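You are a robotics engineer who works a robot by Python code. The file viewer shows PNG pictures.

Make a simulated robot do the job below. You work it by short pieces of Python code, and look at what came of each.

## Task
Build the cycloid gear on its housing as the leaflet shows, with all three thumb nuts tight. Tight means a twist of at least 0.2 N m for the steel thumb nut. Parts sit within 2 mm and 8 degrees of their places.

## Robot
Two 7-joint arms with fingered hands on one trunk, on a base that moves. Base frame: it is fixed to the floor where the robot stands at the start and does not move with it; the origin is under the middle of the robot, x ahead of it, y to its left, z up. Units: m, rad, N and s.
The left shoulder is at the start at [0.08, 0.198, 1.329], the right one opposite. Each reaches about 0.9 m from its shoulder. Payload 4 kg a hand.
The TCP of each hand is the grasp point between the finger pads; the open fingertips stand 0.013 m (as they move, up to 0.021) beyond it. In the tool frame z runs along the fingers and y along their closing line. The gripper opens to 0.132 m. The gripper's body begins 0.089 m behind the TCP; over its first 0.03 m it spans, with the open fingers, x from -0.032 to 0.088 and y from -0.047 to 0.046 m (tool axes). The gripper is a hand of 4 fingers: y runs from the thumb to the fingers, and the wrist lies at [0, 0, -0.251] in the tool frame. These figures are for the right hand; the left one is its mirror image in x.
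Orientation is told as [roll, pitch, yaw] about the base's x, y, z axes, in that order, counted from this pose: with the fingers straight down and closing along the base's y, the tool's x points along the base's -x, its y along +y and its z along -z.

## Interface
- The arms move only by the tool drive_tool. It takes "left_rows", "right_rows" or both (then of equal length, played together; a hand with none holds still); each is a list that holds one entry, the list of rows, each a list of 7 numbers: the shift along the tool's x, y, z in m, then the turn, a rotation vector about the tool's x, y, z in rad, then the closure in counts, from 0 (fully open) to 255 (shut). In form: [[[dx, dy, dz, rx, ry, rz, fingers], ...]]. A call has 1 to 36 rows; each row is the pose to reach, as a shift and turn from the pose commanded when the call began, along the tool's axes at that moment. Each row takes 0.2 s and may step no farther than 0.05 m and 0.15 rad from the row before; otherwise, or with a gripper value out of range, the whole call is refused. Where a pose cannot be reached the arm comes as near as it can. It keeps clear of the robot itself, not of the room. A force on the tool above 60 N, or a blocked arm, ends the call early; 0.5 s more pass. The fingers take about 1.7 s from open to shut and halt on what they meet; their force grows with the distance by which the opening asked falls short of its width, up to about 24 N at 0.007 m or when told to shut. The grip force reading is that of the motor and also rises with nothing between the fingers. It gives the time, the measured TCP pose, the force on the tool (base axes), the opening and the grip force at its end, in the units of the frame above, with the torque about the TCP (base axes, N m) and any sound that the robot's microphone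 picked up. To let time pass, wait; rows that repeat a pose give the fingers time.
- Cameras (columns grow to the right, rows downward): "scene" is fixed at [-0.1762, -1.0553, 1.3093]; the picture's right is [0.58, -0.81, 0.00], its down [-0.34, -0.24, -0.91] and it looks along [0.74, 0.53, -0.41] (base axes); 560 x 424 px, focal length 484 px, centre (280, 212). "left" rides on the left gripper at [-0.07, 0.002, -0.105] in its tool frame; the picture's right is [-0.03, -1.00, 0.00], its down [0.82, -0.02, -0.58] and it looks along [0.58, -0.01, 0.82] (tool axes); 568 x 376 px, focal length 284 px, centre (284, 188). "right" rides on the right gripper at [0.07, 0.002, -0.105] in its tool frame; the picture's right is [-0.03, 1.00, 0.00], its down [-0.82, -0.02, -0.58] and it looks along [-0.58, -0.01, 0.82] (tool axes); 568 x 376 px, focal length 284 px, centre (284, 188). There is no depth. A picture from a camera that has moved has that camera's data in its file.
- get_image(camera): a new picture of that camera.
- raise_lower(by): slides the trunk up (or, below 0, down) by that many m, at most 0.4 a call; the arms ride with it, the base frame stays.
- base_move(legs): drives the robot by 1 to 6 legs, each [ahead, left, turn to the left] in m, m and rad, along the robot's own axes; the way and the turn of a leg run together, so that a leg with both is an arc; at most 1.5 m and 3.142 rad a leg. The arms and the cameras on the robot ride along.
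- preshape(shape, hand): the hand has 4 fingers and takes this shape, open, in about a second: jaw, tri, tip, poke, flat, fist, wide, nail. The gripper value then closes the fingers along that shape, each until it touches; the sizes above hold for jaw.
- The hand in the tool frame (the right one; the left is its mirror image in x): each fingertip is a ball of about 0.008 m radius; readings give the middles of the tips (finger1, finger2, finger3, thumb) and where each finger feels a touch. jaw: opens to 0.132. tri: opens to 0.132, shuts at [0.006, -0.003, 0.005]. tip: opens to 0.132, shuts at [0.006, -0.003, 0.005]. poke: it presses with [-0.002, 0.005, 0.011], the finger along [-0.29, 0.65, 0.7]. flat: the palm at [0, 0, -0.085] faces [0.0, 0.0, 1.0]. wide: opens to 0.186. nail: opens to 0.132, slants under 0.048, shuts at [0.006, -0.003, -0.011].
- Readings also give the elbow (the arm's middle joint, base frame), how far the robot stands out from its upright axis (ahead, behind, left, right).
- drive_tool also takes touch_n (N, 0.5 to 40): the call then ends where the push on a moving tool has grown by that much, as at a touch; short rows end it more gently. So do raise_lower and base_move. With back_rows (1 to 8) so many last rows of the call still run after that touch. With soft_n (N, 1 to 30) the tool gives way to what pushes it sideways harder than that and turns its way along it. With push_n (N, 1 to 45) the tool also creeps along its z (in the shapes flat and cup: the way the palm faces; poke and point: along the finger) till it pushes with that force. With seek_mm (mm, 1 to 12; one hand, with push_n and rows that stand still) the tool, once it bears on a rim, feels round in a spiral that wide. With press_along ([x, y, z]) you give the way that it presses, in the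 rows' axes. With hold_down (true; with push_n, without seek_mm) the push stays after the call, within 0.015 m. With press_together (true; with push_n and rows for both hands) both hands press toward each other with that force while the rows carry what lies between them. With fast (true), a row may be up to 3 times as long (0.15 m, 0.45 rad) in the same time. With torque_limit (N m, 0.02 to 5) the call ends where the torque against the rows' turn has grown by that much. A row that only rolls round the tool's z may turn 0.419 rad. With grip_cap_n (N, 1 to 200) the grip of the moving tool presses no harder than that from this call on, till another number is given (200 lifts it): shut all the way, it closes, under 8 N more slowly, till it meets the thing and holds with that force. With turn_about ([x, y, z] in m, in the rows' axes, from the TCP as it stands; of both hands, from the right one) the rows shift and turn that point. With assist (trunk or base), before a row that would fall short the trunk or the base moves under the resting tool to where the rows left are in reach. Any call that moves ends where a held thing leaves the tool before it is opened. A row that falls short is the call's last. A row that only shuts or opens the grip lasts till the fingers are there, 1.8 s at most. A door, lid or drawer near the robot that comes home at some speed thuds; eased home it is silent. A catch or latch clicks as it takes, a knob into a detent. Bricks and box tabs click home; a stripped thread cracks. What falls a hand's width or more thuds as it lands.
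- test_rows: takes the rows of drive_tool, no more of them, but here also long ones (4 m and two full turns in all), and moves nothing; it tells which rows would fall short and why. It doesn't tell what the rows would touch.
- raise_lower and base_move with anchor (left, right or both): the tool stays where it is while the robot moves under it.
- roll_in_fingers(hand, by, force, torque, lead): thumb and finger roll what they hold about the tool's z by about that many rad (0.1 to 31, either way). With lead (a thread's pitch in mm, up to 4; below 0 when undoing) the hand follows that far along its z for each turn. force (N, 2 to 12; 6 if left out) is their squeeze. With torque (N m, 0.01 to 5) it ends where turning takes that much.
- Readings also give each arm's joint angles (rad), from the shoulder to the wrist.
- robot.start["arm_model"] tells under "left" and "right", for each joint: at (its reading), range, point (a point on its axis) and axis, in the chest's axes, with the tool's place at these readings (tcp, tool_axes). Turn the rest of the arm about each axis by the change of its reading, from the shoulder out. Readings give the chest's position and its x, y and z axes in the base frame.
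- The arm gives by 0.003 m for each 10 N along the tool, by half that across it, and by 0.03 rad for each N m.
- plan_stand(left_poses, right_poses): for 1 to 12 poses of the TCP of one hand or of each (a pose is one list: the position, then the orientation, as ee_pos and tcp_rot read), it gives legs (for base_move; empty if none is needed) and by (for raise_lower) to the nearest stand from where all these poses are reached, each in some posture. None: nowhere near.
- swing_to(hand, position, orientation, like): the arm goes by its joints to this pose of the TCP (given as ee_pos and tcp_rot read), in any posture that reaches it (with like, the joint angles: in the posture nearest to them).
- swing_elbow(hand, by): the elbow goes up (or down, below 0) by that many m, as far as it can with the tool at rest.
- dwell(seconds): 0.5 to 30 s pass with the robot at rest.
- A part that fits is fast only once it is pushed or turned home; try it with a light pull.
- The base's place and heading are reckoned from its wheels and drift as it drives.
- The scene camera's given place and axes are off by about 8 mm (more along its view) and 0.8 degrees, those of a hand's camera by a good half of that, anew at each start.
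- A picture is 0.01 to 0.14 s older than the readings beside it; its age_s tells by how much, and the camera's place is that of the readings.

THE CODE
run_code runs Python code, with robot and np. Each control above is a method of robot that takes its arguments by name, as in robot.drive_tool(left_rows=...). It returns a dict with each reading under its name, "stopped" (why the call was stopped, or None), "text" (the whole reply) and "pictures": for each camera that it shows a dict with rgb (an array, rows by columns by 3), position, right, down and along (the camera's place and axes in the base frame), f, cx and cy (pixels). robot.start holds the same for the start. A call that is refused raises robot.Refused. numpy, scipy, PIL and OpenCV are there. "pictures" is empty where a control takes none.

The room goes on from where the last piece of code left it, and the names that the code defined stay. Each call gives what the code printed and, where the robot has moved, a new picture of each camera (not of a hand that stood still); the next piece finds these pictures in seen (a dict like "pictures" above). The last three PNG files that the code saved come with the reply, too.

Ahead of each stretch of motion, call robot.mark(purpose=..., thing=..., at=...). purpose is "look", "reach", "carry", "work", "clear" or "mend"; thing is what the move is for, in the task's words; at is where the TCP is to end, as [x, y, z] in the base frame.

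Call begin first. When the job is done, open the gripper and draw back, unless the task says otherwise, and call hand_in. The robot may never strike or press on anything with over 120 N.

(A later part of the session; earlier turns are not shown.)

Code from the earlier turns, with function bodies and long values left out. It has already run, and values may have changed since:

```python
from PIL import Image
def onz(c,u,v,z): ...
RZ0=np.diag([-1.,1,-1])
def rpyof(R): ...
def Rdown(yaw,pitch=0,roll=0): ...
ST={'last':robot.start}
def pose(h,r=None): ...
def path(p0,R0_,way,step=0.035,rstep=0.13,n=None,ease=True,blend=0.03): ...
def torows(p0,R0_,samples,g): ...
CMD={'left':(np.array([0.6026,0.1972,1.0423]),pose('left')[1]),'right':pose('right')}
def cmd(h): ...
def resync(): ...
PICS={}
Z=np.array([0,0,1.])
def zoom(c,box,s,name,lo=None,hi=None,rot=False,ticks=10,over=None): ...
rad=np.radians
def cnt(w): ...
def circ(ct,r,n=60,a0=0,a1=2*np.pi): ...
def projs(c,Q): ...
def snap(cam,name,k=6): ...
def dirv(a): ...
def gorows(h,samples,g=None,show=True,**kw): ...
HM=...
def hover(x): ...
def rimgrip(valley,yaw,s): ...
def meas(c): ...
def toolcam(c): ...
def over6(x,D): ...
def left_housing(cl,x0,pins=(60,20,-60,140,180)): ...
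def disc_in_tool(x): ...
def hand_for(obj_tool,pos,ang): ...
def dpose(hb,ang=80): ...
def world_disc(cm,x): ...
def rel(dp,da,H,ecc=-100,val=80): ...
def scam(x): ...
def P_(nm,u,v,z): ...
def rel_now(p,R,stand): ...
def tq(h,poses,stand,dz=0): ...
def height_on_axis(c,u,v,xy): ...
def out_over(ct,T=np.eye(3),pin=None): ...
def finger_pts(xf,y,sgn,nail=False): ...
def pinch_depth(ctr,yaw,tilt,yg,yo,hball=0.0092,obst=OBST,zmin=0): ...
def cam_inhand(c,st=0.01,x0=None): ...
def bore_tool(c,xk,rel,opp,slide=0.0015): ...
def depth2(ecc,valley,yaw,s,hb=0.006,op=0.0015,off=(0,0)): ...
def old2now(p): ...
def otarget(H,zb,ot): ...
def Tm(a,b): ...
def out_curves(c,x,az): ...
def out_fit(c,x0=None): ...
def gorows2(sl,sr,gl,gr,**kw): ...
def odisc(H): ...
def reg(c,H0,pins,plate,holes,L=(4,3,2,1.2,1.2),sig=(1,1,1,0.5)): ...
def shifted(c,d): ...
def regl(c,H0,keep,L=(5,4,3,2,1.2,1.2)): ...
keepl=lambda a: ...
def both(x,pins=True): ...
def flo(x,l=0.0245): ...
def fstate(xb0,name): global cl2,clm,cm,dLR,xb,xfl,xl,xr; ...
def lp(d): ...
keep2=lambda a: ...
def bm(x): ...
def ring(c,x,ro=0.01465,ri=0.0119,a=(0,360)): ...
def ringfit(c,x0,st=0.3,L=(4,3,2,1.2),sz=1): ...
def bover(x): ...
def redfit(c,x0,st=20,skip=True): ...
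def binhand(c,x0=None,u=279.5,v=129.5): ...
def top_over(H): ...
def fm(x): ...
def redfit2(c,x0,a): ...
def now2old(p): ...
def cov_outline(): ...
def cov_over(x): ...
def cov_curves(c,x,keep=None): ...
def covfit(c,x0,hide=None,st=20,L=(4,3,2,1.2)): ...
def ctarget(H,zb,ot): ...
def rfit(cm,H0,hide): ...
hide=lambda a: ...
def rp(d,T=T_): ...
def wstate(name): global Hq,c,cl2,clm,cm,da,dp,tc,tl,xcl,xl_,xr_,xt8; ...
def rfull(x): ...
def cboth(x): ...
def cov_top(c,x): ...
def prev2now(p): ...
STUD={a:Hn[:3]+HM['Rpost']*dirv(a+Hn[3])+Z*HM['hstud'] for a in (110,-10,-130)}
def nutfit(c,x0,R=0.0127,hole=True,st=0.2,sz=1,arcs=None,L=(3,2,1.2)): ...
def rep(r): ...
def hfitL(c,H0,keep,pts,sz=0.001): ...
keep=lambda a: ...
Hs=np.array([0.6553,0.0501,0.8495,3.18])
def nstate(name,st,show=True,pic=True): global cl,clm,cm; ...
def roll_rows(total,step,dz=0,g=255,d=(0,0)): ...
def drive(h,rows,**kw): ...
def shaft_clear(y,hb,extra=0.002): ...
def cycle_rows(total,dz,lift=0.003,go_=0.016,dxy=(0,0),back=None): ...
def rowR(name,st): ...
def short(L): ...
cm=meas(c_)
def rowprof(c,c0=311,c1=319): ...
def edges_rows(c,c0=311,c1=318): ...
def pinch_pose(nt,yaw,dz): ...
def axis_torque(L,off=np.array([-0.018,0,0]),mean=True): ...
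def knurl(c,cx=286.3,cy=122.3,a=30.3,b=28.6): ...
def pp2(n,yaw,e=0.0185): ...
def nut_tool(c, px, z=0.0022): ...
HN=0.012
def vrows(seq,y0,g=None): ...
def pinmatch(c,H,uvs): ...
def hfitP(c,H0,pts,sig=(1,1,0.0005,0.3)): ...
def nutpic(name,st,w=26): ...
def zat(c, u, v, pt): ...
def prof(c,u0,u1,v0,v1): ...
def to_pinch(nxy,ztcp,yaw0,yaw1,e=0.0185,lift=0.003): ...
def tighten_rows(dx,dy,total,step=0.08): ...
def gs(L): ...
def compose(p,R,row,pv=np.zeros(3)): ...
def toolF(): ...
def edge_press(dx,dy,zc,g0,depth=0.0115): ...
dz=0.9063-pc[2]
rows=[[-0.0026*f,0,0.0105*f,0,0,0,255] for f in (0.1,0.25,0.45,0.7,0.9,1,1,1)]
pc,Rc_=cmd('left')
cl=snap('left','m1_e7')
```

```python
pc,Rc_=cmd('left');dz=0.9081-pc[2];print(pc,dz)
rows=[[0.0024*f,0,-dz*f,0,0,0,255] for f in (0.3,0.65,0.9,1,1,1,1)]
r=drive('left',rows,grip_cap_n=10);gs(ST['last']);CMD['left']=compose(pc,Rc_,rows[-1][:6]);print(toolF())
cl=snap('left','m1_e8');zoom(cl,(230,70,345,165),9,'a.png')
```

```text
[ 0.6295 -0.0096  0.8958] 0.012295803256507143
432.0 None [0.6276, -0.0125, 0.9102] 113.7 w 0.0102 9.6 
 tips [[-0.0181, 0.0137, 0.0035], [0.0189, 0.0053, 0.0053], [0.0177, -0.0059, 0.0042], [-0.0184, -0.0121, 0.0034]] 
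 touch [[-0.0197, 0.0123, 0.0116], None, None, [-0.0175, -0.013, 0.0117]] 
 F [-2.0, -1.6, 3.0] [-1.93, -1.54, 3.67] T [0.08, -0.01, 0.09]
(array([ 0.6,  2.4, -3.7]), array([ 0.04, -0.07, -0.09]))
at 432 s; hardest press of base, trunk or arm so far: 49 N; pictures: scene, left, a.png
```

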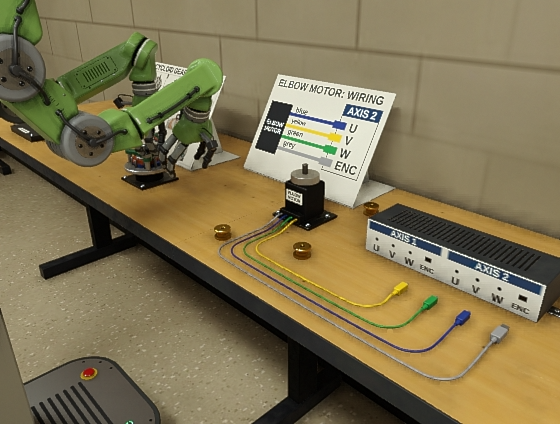

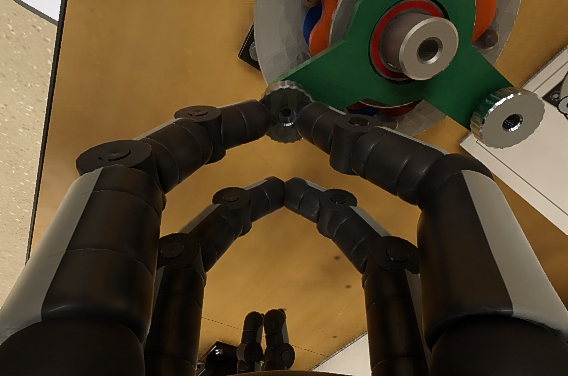

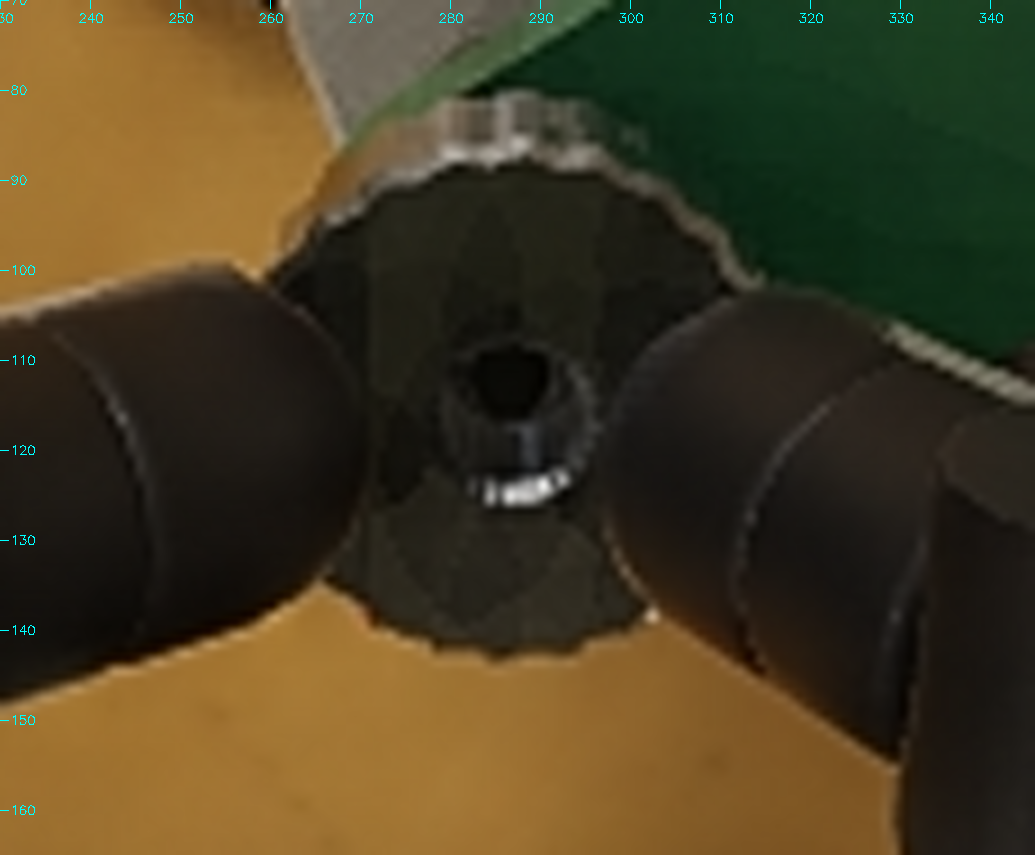

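```python
pc,Rc_=cmd('left');pv=np.array([-0.0175,-0.001,0])
def press_twist(dx=-0.0022,dy=0.0004,dz=0.0135,tw=0.39):
    rows=[[dx*f,dy*f,dz*f,0,0,0,255] for f in (0.2,0.5,0.8,0.97)]
    return [[float(v) for v in q] for q in rows+[[dx,dy,dz,0,0,a,255] for a in np.linspace(0.04,tw,6)]]
rows=press_twist()
r=drive('left',rows,turn_about=[float(v) for v in pv],torque_limit=0.42);gs(ST['last'])
if r['stopped']: resync()
else: CMD['left']=compose(pc,Rc_,rows[-1][:6],pv)
print('axis torque',axis_torque(ST['last'],off=pv),toolF())
cl=snap('left','m1_e9');zoom(cl,(230,70,345,165),9,'a.png')
```

```text
435.3 None [0.6216, -0.0118, 0.9079] 92.4 w 0.0142 10.2 
 tips [[-0.0182, 0.0145, 0.0025], [0.019, 0.0049, 0.0034], [0.0177, -0.0059, 0.0042], [-0.0202, -0.0133, 0.0017]] 
 touch [[-0.0185, 0.0109, 0.0102], None, None, [-0.0189, -0.0132, 0.0107]] 
 F [-4.2, 0.8, 31.4] None T [0.61, 0.04, 0.33]
axis torque 0.25618657428892294 (array([ -1.4,   3.8, -31.4]), array([-0.02, -0.62, -0.32]))
at 435 s; hardest press of base, trunk or arm so far: 49 N; pictures: scene, left, a.png
```

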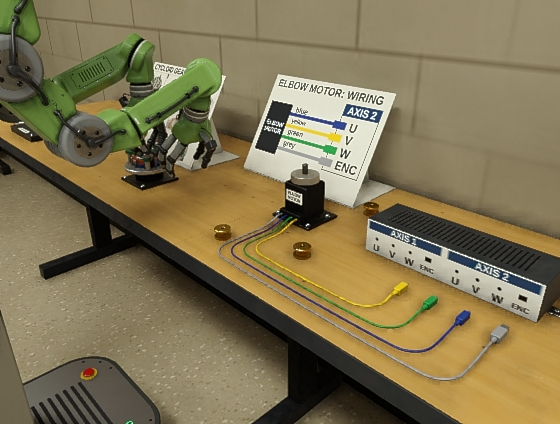

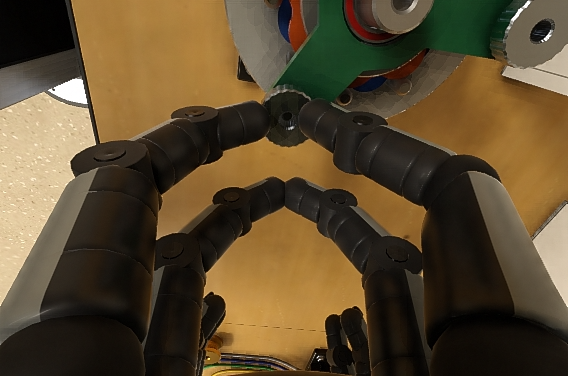

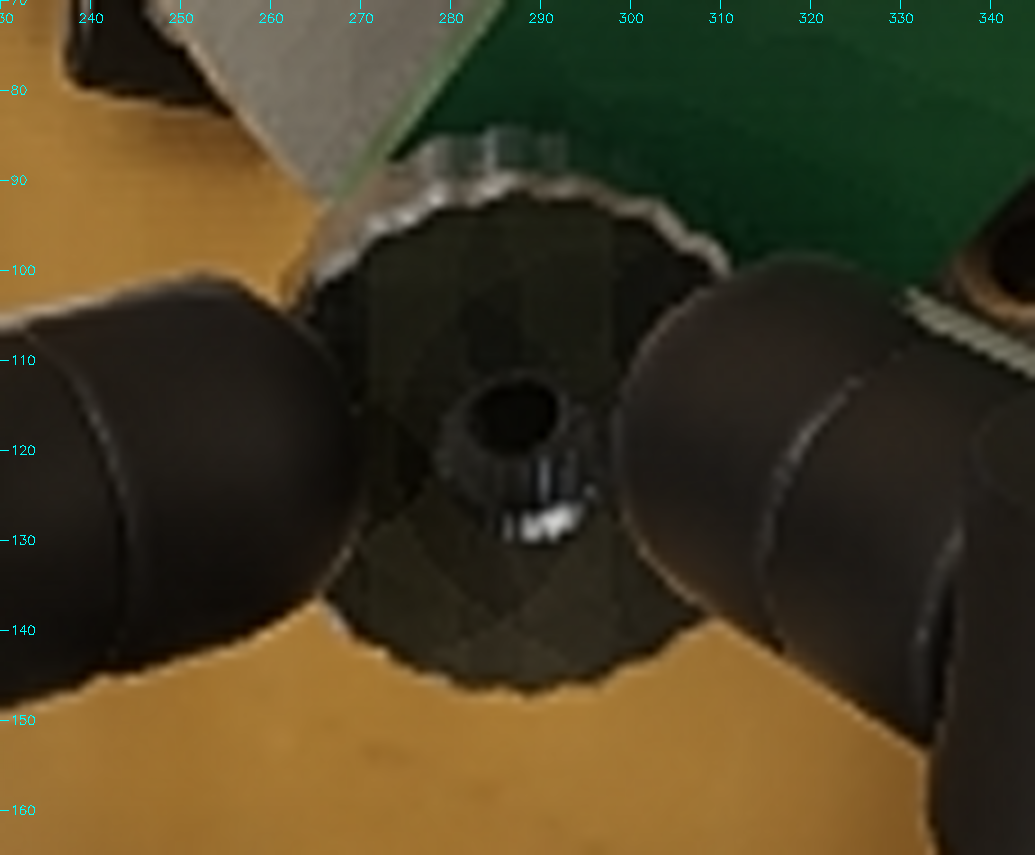

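```python
pc,Rc_=cmd('left')
rows=[[-0.0005,0.0006,0.0025,0,0,0.0,255]]+[[-0.0006,0.0008,0.0035,0,0,a,255] for a in (0.05,0.12,0.19,0.26)]
r=drive('left',rows,turn_about=[float(v) for v in pv],torque_limit=0.2);gs(ST['last'])
if r['stopped']: resync()
else: CMD['left']=compose(pc,Rc_,rows[-1][:6],pv)
print('axis torque',axis_torque(ST['last'],off=pv),toolF())
cl=snap('left','m1_e10');zoom(cl,(230,70,345,165),9,'a.png')
```

```text
436.7 None [0.6168, -0.0085, 0.9071] 77.0 w 0.0148 9.6 
 tips [[-0.0182, 0.0145, 0.0025], [0.019, 0.0049, 0.0034], [0.0177, -0.0059, 0.0042], [-0.0194, -0.0123, 0.0026]] 
 touch [[-0.017, 0.011, 0.0084], None, None, [-0.018, -0.0132, 0.0099]] 
 F [0.5, 3.9, 33.5] None T [0.62, -0.28, 0.29]
axis torque 0.27926931405546884 (array([ -4.5,  -0.4, -33.4]), array([ 0.13, -0.67, -0.28]))
at 437 s; hardest press of base, trunk or arm so far: 49 N; pictures: scene, left, a.png
```

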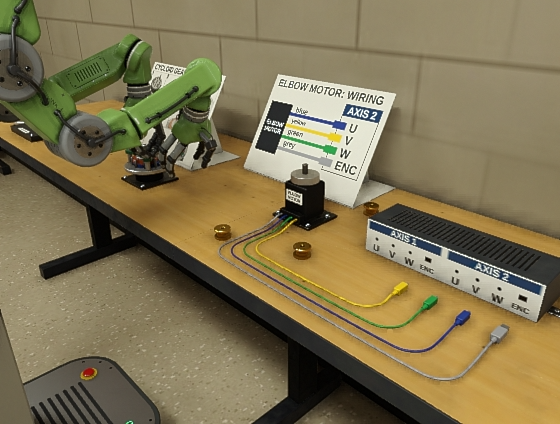

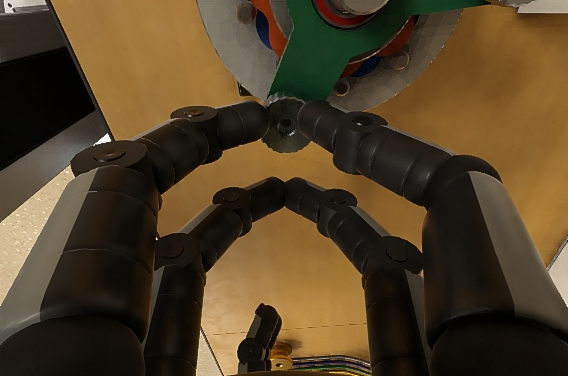

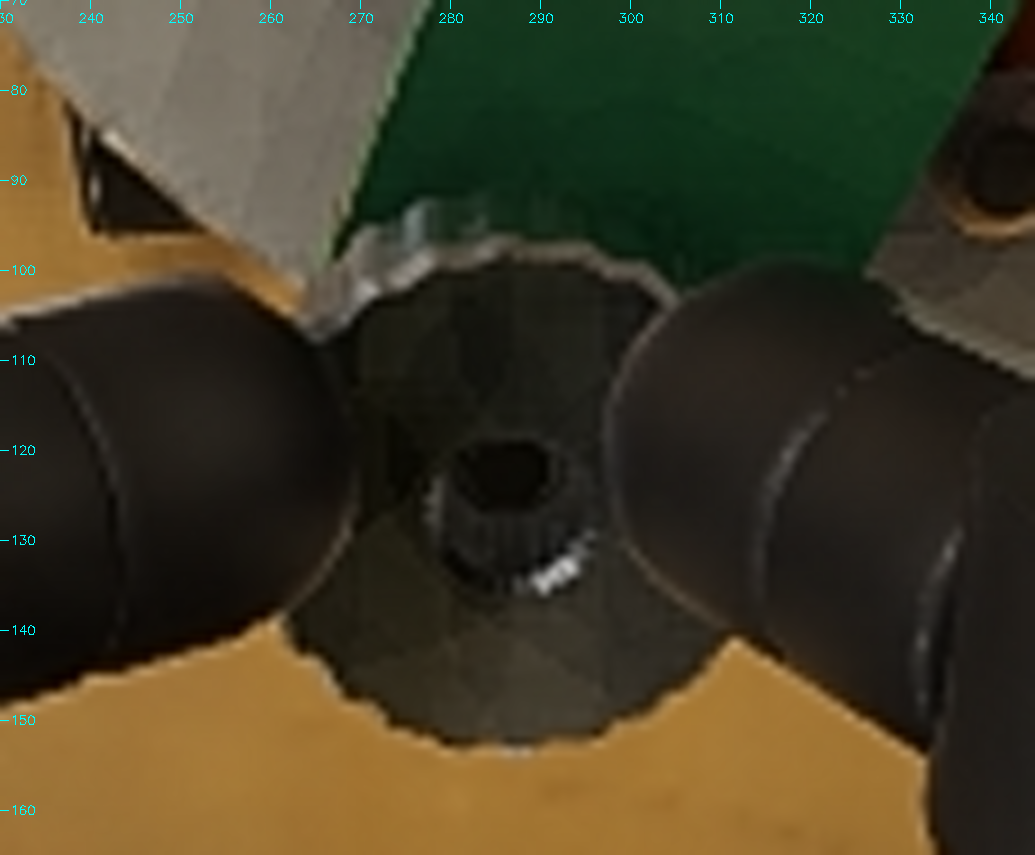

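```python
c=meas(PICS['m2_h']);n3=onz(c,456.5,77,0.8115);x3=nutfit(c,np.r_[n3,0,0],sz=0.0005);n3=np.array(x3[0][:3]);print(n3,x3[1:])
p,R=cmd('left');print(p,np.degrees(rpyof(R)))
Rn=Rdown(rad(185))
sm=[(p+Z*0.008,R),(p+Z*0.017,R),(p+Z*0.028,R)]
way=[(np.array([p[0],p[1]+0.02,0.94]),Rdown(rad(86))),([0.617,0.25,0.94],Rdown(rad(150))),([n3[0],n3[1]-0.005,0.875],Rdown(rad(183))),([n3[0],n3[1],0.84],Rn)]
sm+=path(sm[-1][0],R,way,0.04,0.13)
g=[255,cnt(0.017),cnt(0.017)]+[cnt(0.028)]*(len(sm)-3)
t=robot.test_rows(left_rows=[torows(p,R,sm,g)])['text'].split('\n')[0];print(len(sm),t,np.round([s[0] for s in sm[2:7]],3))
if t.startswith('every'):
    robot.mark(purpose='reach',thing='thumb nut 3',at=[float(n3[0]),float(n3[1]),0.84])
    r=gorows('left',sm,g,show=False);short(ST['last']);print(cmd('left')[0],ST['last']['left_joint angles'])
    cl=snap('left','m3_h');clm=meas(cl)
    x=nutfit(clm,np.r_[n3,0,0],sz=0.001,L=(6,3,2,1.2));print(np.round(x[0],4),x[1:])
    zoom(clm,(230,90,340,190),9,'a.png',over=[(projs(clm,circ(x[0][:3],0.0127,60)),(255,0,255))])
    cr=meas(snap('right','m3_r',k=12));zoom(cr,(205,228,345,295),8,'b.png',lo=0,hi=200)
```

```text
[0.6152 0.3935 0.8116] (0.46249285557107656, 47)
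[ 0.6172 -0.0097  0.8912] [ 0.3321  0.0365 76.3185]
20 every row is in reach [[ 0.617 -0.01   0.919]
 [ 0.617 -0.002  0.928]
 [ 0.617  0.017  0.937]
 [ 0.617  0.042  0.94 ]
 [ 0.617  0.068  0.94 ]]
441.6 None [0.6129, 0.3949, 0.8392] [   0.1    0.1 -175. ] [-1.1, 0.9, 0.2] [0.02, 0.0, 0.05] 0.1 []
[0.6152 0.3935 0.84  ] [0.813, -0.119, 0.454, 1.527, 2.257, 2.368, 0.086]
[0.6163 0.3938 0.8118 0.0013 0.0069] (0.2799761525382797, 47)
at 442 s; hardest press of base, trunk or arm so far: 49 N; pictures: scene, left, a.png, b.png
```

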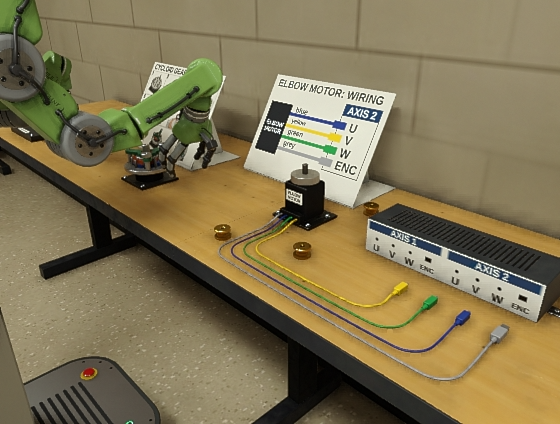

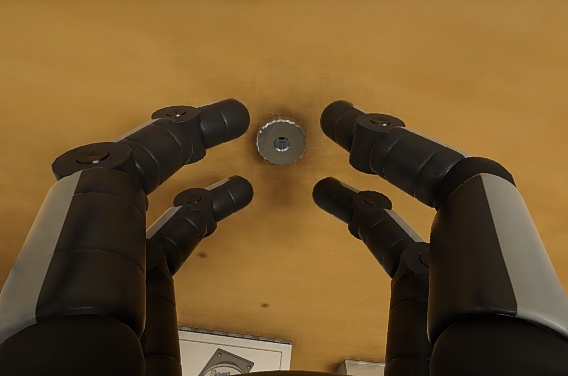

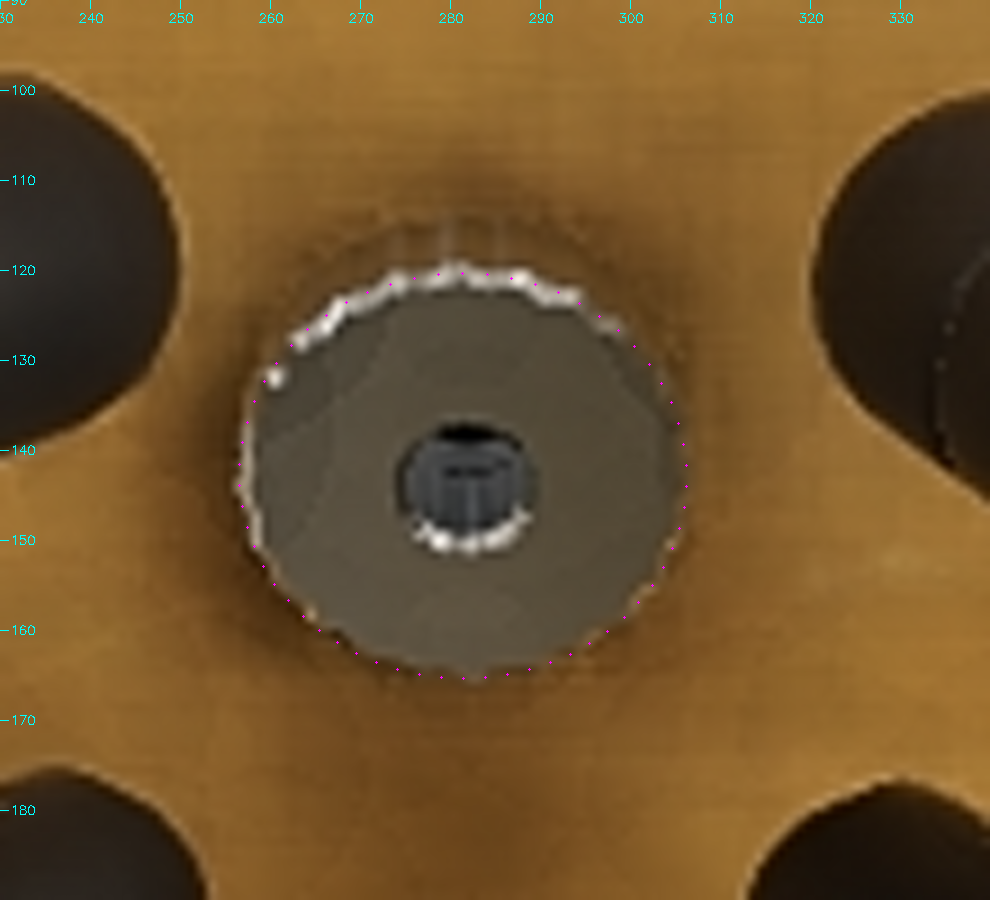

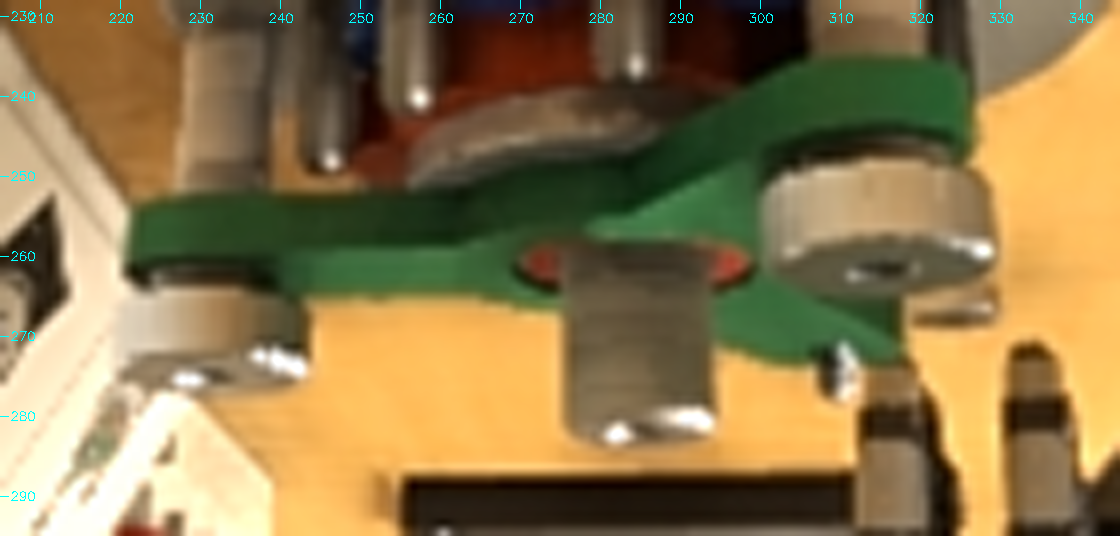

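```python
resync()
n3=np.array(x[0][:3])+[0,-0.0006,0]
robot.mark(purpose='reach',thing='thumb nut 3',at=[float(n3[0]),float(n3[1]),0.815])
sm=[(np.array([n3[0],n3[1],z]),Rn) for z in (0.835,0.830,0.825,0.820,0.817,0.8148)]
r=gorows('left',sm,cnt(0.028),show=False,touch_n=3);short(ST['last'])
if r['stopped']: resync()
r=drive('left',[[0,0,0,0,0,0,255]],grip_cap_n=9);short(ST['last']);print(ST['last']['left_fingertips'])
cl=snap('left','m3_g');clm=meas(cl)
xx=nutfit(toolcam(cl),[0,0,-0.0028,0,0],arcs=[(60,120),(150,210)],st=3,sz=0.003,L=(5,3,2,1.2));print('nut in hand',np.round(xx[0][:3]*1000,2),np.round(xx[0][3:],1),xx[1:])
zoom(clm,(235,115,335,205),8,'a.png')
st=STUD[110];p0,R0=cmd('left')
seq0=[(p0+Z*0.02,185),([0.62,0.34,0.89],205),([0.63,0.2,0.94],250),([st[0],st[1],0.93],280),(st+Z*0.014,280)]
for ys in ([200,100,40,10,0,-10,-20,-30,-40,-50],[285,290,295,300,305,310,315,320,325]):
    print(ys,robot.test_rows(left_rows=[vrows(seq0+[(st+Z*0.01,y) for y in ys],185)])['text'].split('\n')[0])
```

```text
443.7 None [0.6156, 0.3935, 0.8157] [   0.     0.1 -175. ] [0.7, 0.1, -0.2] [-0.03, -0.01, -0.01] 0.1 []
445.4 None [0.6157, 0.3934, 0.8158] [   0.     0.1 -175.1] [0.3, -0.6, -1.0] [0.0, -0.01, -0.01] 8.4 []
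[[-0.0182, 0.0067, 0.0057], [0.0182, 0.0073, 0.0051], [0.018, -0.0066, 0.0047], [-0.0179, -0.0051, 0.0061]]
nut in hand [-0.36  0.26 -3.  ] [-0.1 -2.7] (0.29720017989405534, 34)
[200, 100, 40, 10, 0, -10, -20, -30, -40, -50] every row is in reach
[285, 290, 295, 300, 305, 310, 315, 320, 325] every row is in reach
at 445 s; hardest press of base, trunk or arm so far: 49 N; pictures: scene, left, a.png
```

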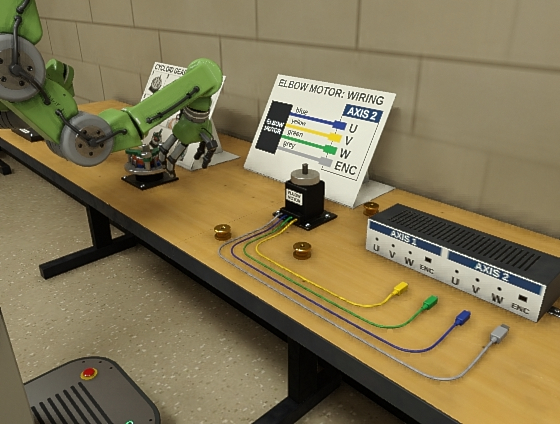

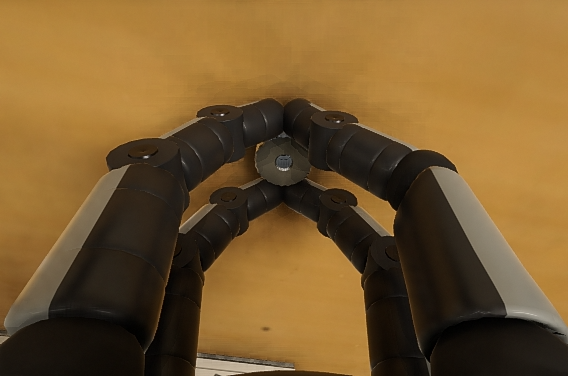

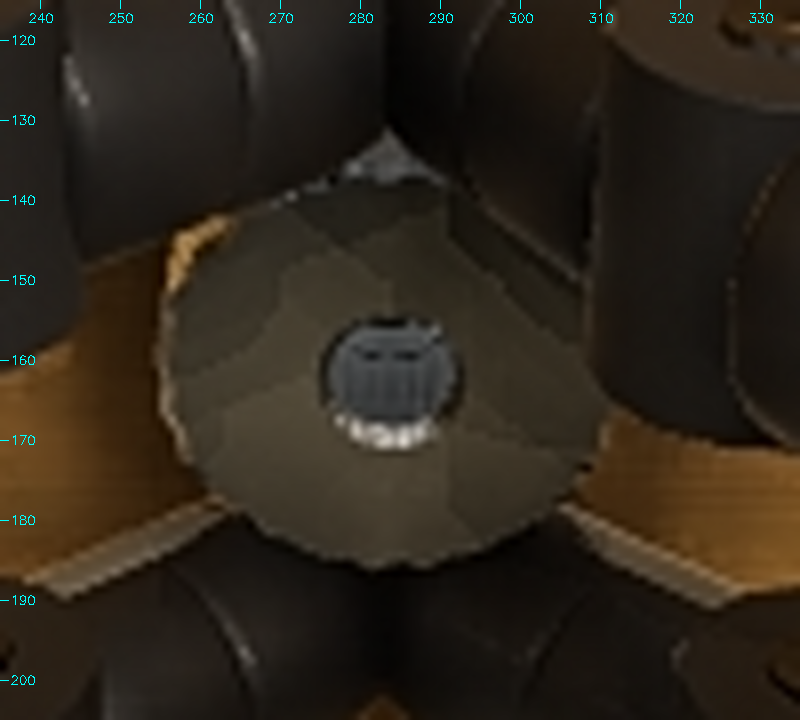

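```python
off3=RZ0@xx[0][:3];R300=Rdown(rad(300));tgt=st+np.array([0,0.0006,0.005+HN])-R300@off3;print(tgt)
robot.mark(purpose='carry',thing='thumb nut 3',at=[float(v) for v in tgt])
p0,R0=cmd('left')
way=[(p0+Z*0.025,R0),([0.62,0.35,0.89],Rdown(rad(207))),([0.628,0.22,0.938],Rdown(rad(255))),([tgt[0],tgt[1]+0.01,0.937],Rdown(rad(294))),([tgt[0],tgt[1],0.923],R300),(tgt,R300)]
sm=path(p0,R0,way,0.03,0.125);sm=[(p0+Z*0.005,R0)]+sm
print(len(sm),np.round([s[0] for s in sm[-5:]],4))
r=gorows('left',sm,255,show=False)
nstate('m3_a',st)
zoom(clm,(120,0,450,240),3,'c.png',over=[(projs(clm,hover(Hs)),(255,0,255)),(projs(clm,circ(st,0.003,20)),(0,255,255))])
```

```text
[0.633  0.1016 0.9114]
20 [[0.6311 0.1532 0.9374]
 [0.6319 0.1341 0.9372]
 [0.6326 0.1163 0.9342]
 [0.633  0.1035 0.9223]
 [0.633  0.1016 0.9114]]
t 450.7 None [0.6335, 0.1002, 0.911] [  0.1   0.1 -59.8] F [-0.5, 0.1, -1.4] None T [0.02, 0.01, 0.01] w 0.0001 6.2
   ['left_joint angles: [-0.058, -0.398, 0.766, 1.688, 1.871, 2.833, 2.583]', "left joints allow a turn about the tool's z of: [6.109, -0.349]"]
   nut in hand [-2.11 -0.08 -6.67] [-0.4  3. ] (0.1369116768129512, 34)
   stud - nut bottom [ 0.63 -0.52 -0.93]
at 451 s; hardest press of base, trunk or arm so far: 49 N; pictures: scene, left, a.png, b.png, c.png
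```

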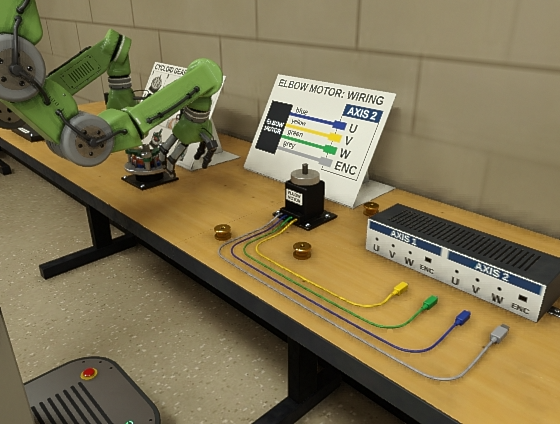

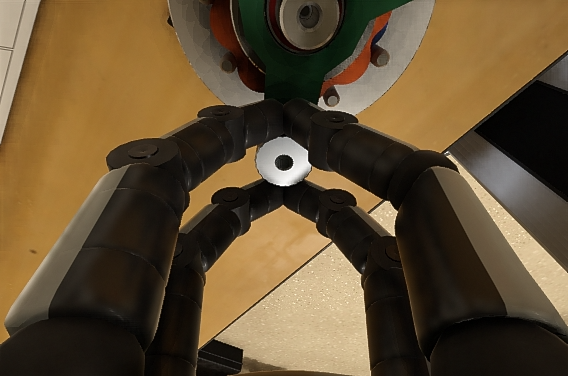

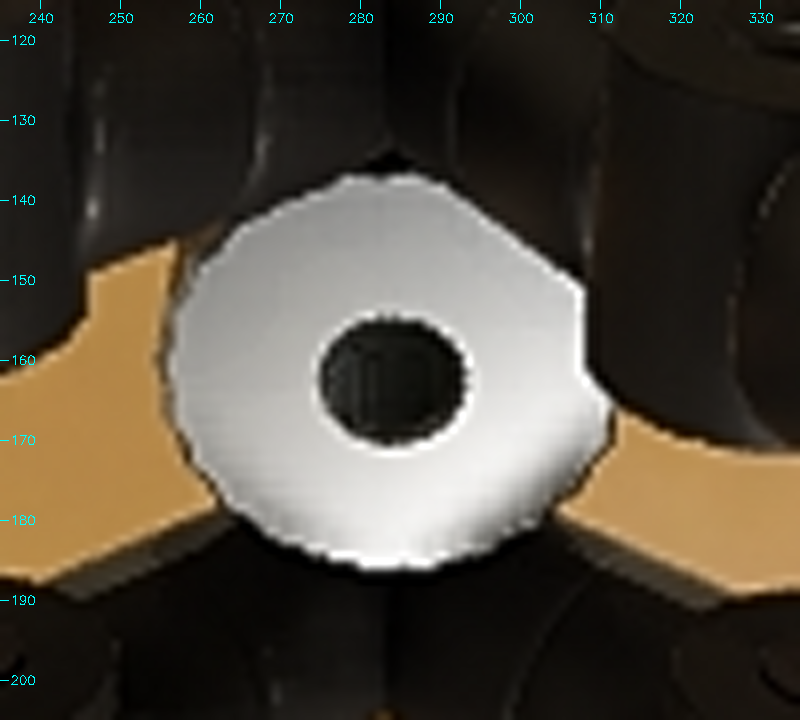

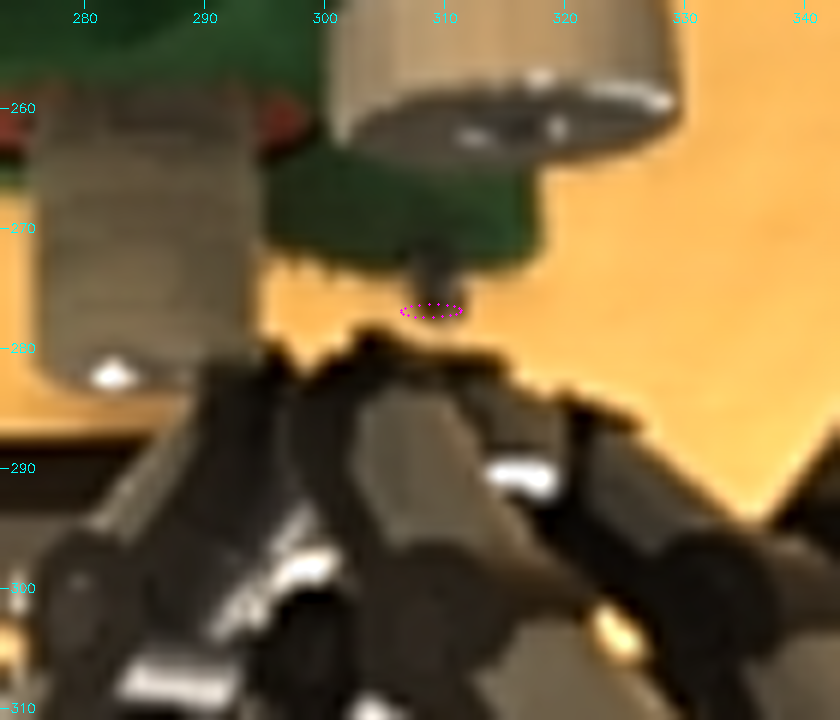

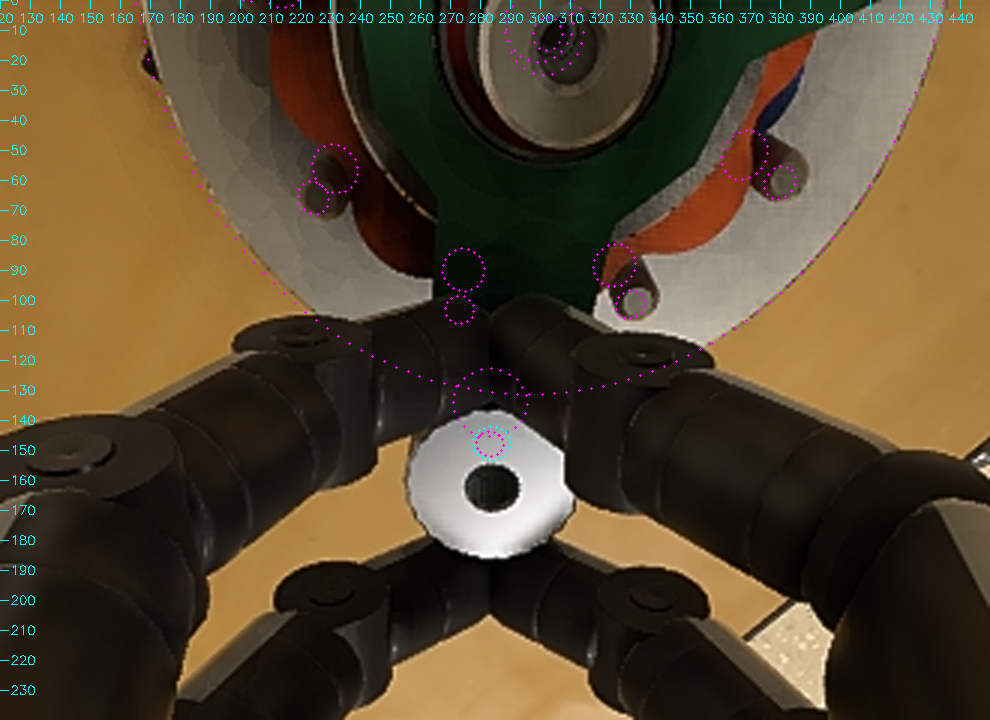

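```python
ov=[(projs(clm,hover(Hs)),(255,0,255))]
A=[zoom(clm,(u-15,v-15,u+15,v+15),14,None,lo=0,hi=130,ticks=5,over=ov) for u,v in ((226,66),(332,100),(381,60))]
Image.fromarray(np.hstack(A)).save('a.png')
b=np.array([st[0],st[1],0])
ov=[(projs(cm,circ(b+Z*0.8965,0.0085,30)),(255,0,255)),(projs(cm,circ(b+Z*0.8995,0.0127,40)),(0,255,255)),(projs(cm,circ(b+Z*0.9085,0.0127,40)),(0,255,255)),(projs(cm,circ(b+Z*0.8895,0.003,20)),(255,255,0))]
zoom(cm,(286,262,334,302),21,'c.png',lo=0,hi=120,over=ov)
```

```text
at 451 s; hardest press of base, trunk or arm so far: 49 N; pictures: a.png, c.png
```

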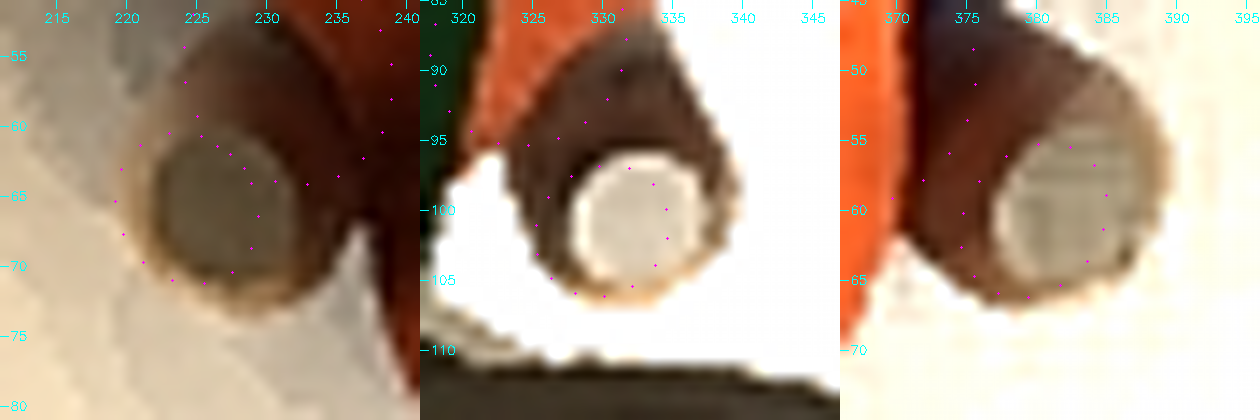

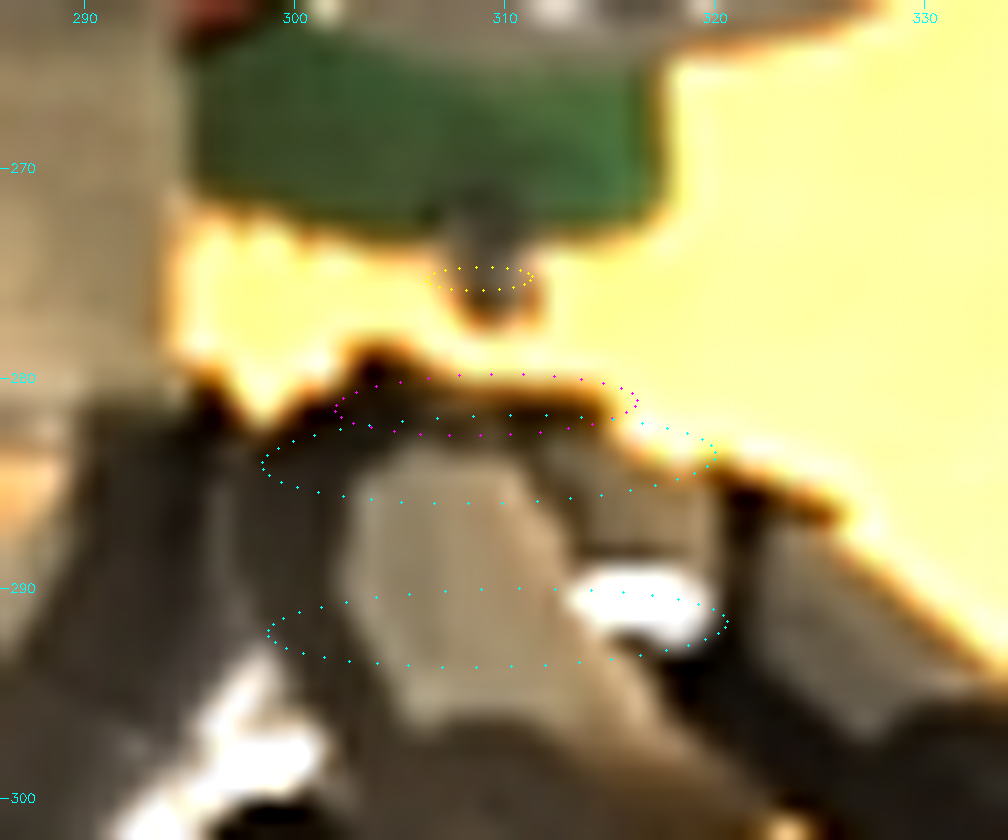

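```python
obs=pinmatch(clm,Hs,[(227.1,65.6),(332.4,100.5),(382.2,59.4)]);print(obs)
p,R=pose('left')
for sz in (0.0003,0.003):
    Hf,res=hfitP(clm,np.array(Hs),obs,(1,1,sz,0.3));s_=Hf[:3]+HM['Rpost']*dirv(Hf[3]+110)+Z*HM['hstud']
    xn=nutfit(toolcam(cl),[0,0,-0.003,0,0],arcs=[(60,120),(150,210)],st=0.5,sz=0.0002,L=(3,2,1.2))
    nb=p+R@RZ0@xn[0][:3]-Z*HN
    print(np.round(Hf,4),res,np.round(xn[0][:3]*1000,2),'stud-nut',np.round((s_-nb)*1000,2))
```

```text
[('pin', 60, 227.1, 65.6), ('pin', 140, 332.4, 100.5), ('pin', 180, 382.2, 59.4)]
[0.6545 0.0492 0.8494 3.3473] [-0.33 -0.32  0.05  0.17  0.28  0.27] [ 0.01 -0.05 -3.02] stud-nut [-1.19  0.63 -4.85]
[0.6544 0.0493 0.8489 3.3474] [-0.03 -0.33 -0.01  0.05  0.03  0.28] [ 0.01 -0.05 -3.02] stud-nut [-1.29  0.69 -5.35]
at 451 s; hardest press of base, trunk or arm so far: 49 N; pictures: none, as the robot has not moved
```

```python
robot.mark(purpose='carry',thing='thumb nut 3',at=[0.6324,0.1009,0.9045])
p0,R0=cmd('left')
sm=[(p0+np.array([-0.0011,0.00065,-d]),R0) for d in (0.0015,0.003,0.0042,0.005,0.0058,0.0065,0.0072)]
r=gorows('left',sm,255,show=False,touch_n=2.2)
nstate('m3_b',st)
```

```text
t 452.3 None [0.6318, 0.101, 0.9053] [  0.1   0.1 -59.8] F [0.2, 0.2, 1.4] None T [-0.01, 0.01, 0.01] w 0.0001 6.4
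   ['left_joint angles: [-0.058, -0.38, 0.71, 1.719, 1.899, 2.803, 2.611]', "left joints allow a turn about the tool's z of: [6.109, -0.349]"]
   nut in hand [-1.81 -0.21 -6.21] [0.  2.2] (0.23037358206498737, 34)
   stud - nut bottom [ 2.29 -0.99  4.31]
at 452 s; hardest press of base, trunk or arm so far: 49 N; pictures: scene, left, a.png, b.png
```

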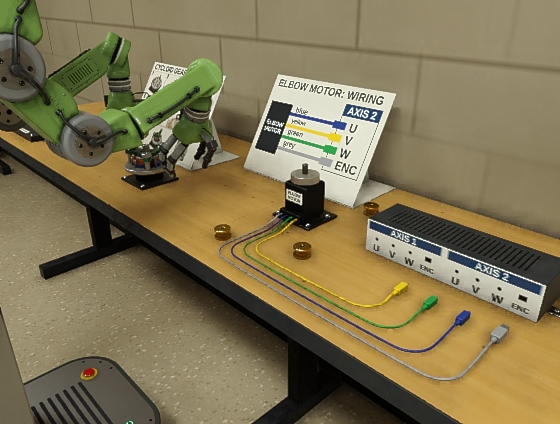

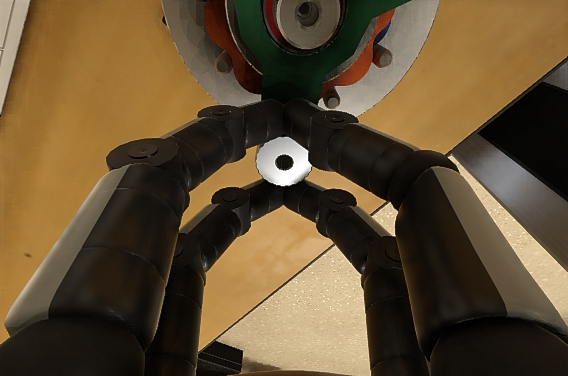

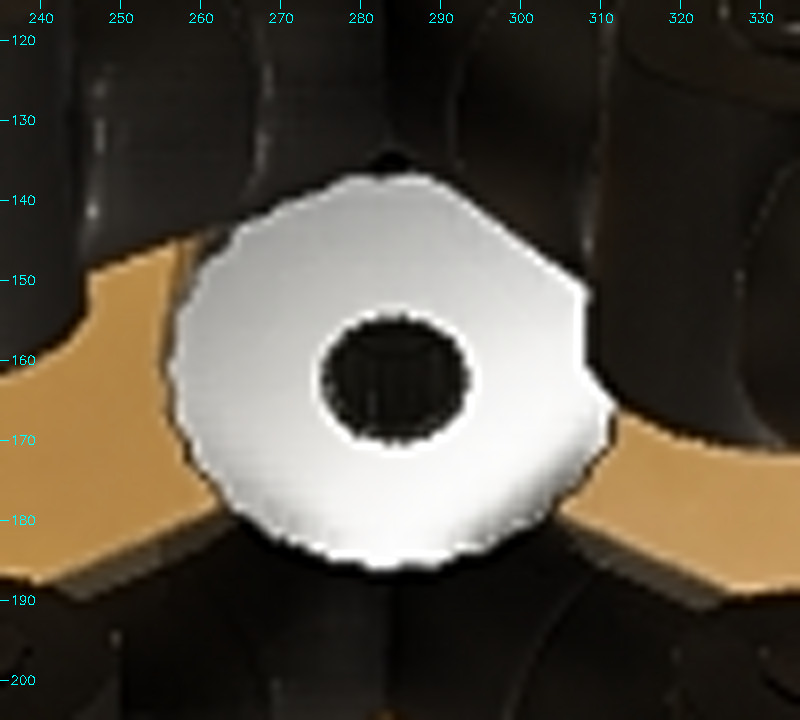

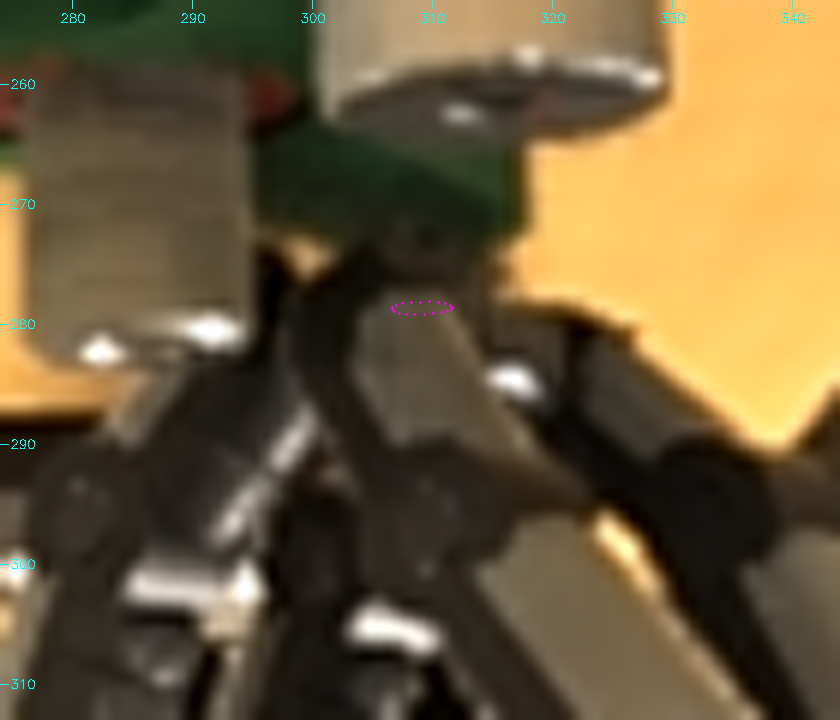

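```python
robot.mark(purpose='work',thing='thumb nut 3 (screw on)',at=[0.632,0.101,0.903])
print(cmd('left')[0])
r=drive('left',roll_rows(rad(320),0.36,0.0012,255),torque_limit=0.18)
if r['stopped']: resync()
nstate('m3_c',st)
```

```text
[0.6319 0.1023 0.9042]
t 456.1 None [0.632, 0.1012, 0.9032] [  0.3  -0.1 -20. ] F [2.3, -0.4, -1.0] None T [0.02, -0.02, 0.02] w 0.0001 6.3
   ['left_joint angles: [-0.059, -0.834, 1.501, 1.117, 2.342, 2.227, -2.525]', "left joints allow a turn about the tool's z of: [0.524, -5.934]"]
   nut in hand [ 0.11 -0.37 -2.3 ] [ 0.3 -0.4] (0.15754502698769146, 34)
   stud - nut bottom [1.02 0.65 2.5 ]
at 456 s; hardest press of base, trunk or arm so far: 49 N; pictures: scene, left, a.png, b.png
```

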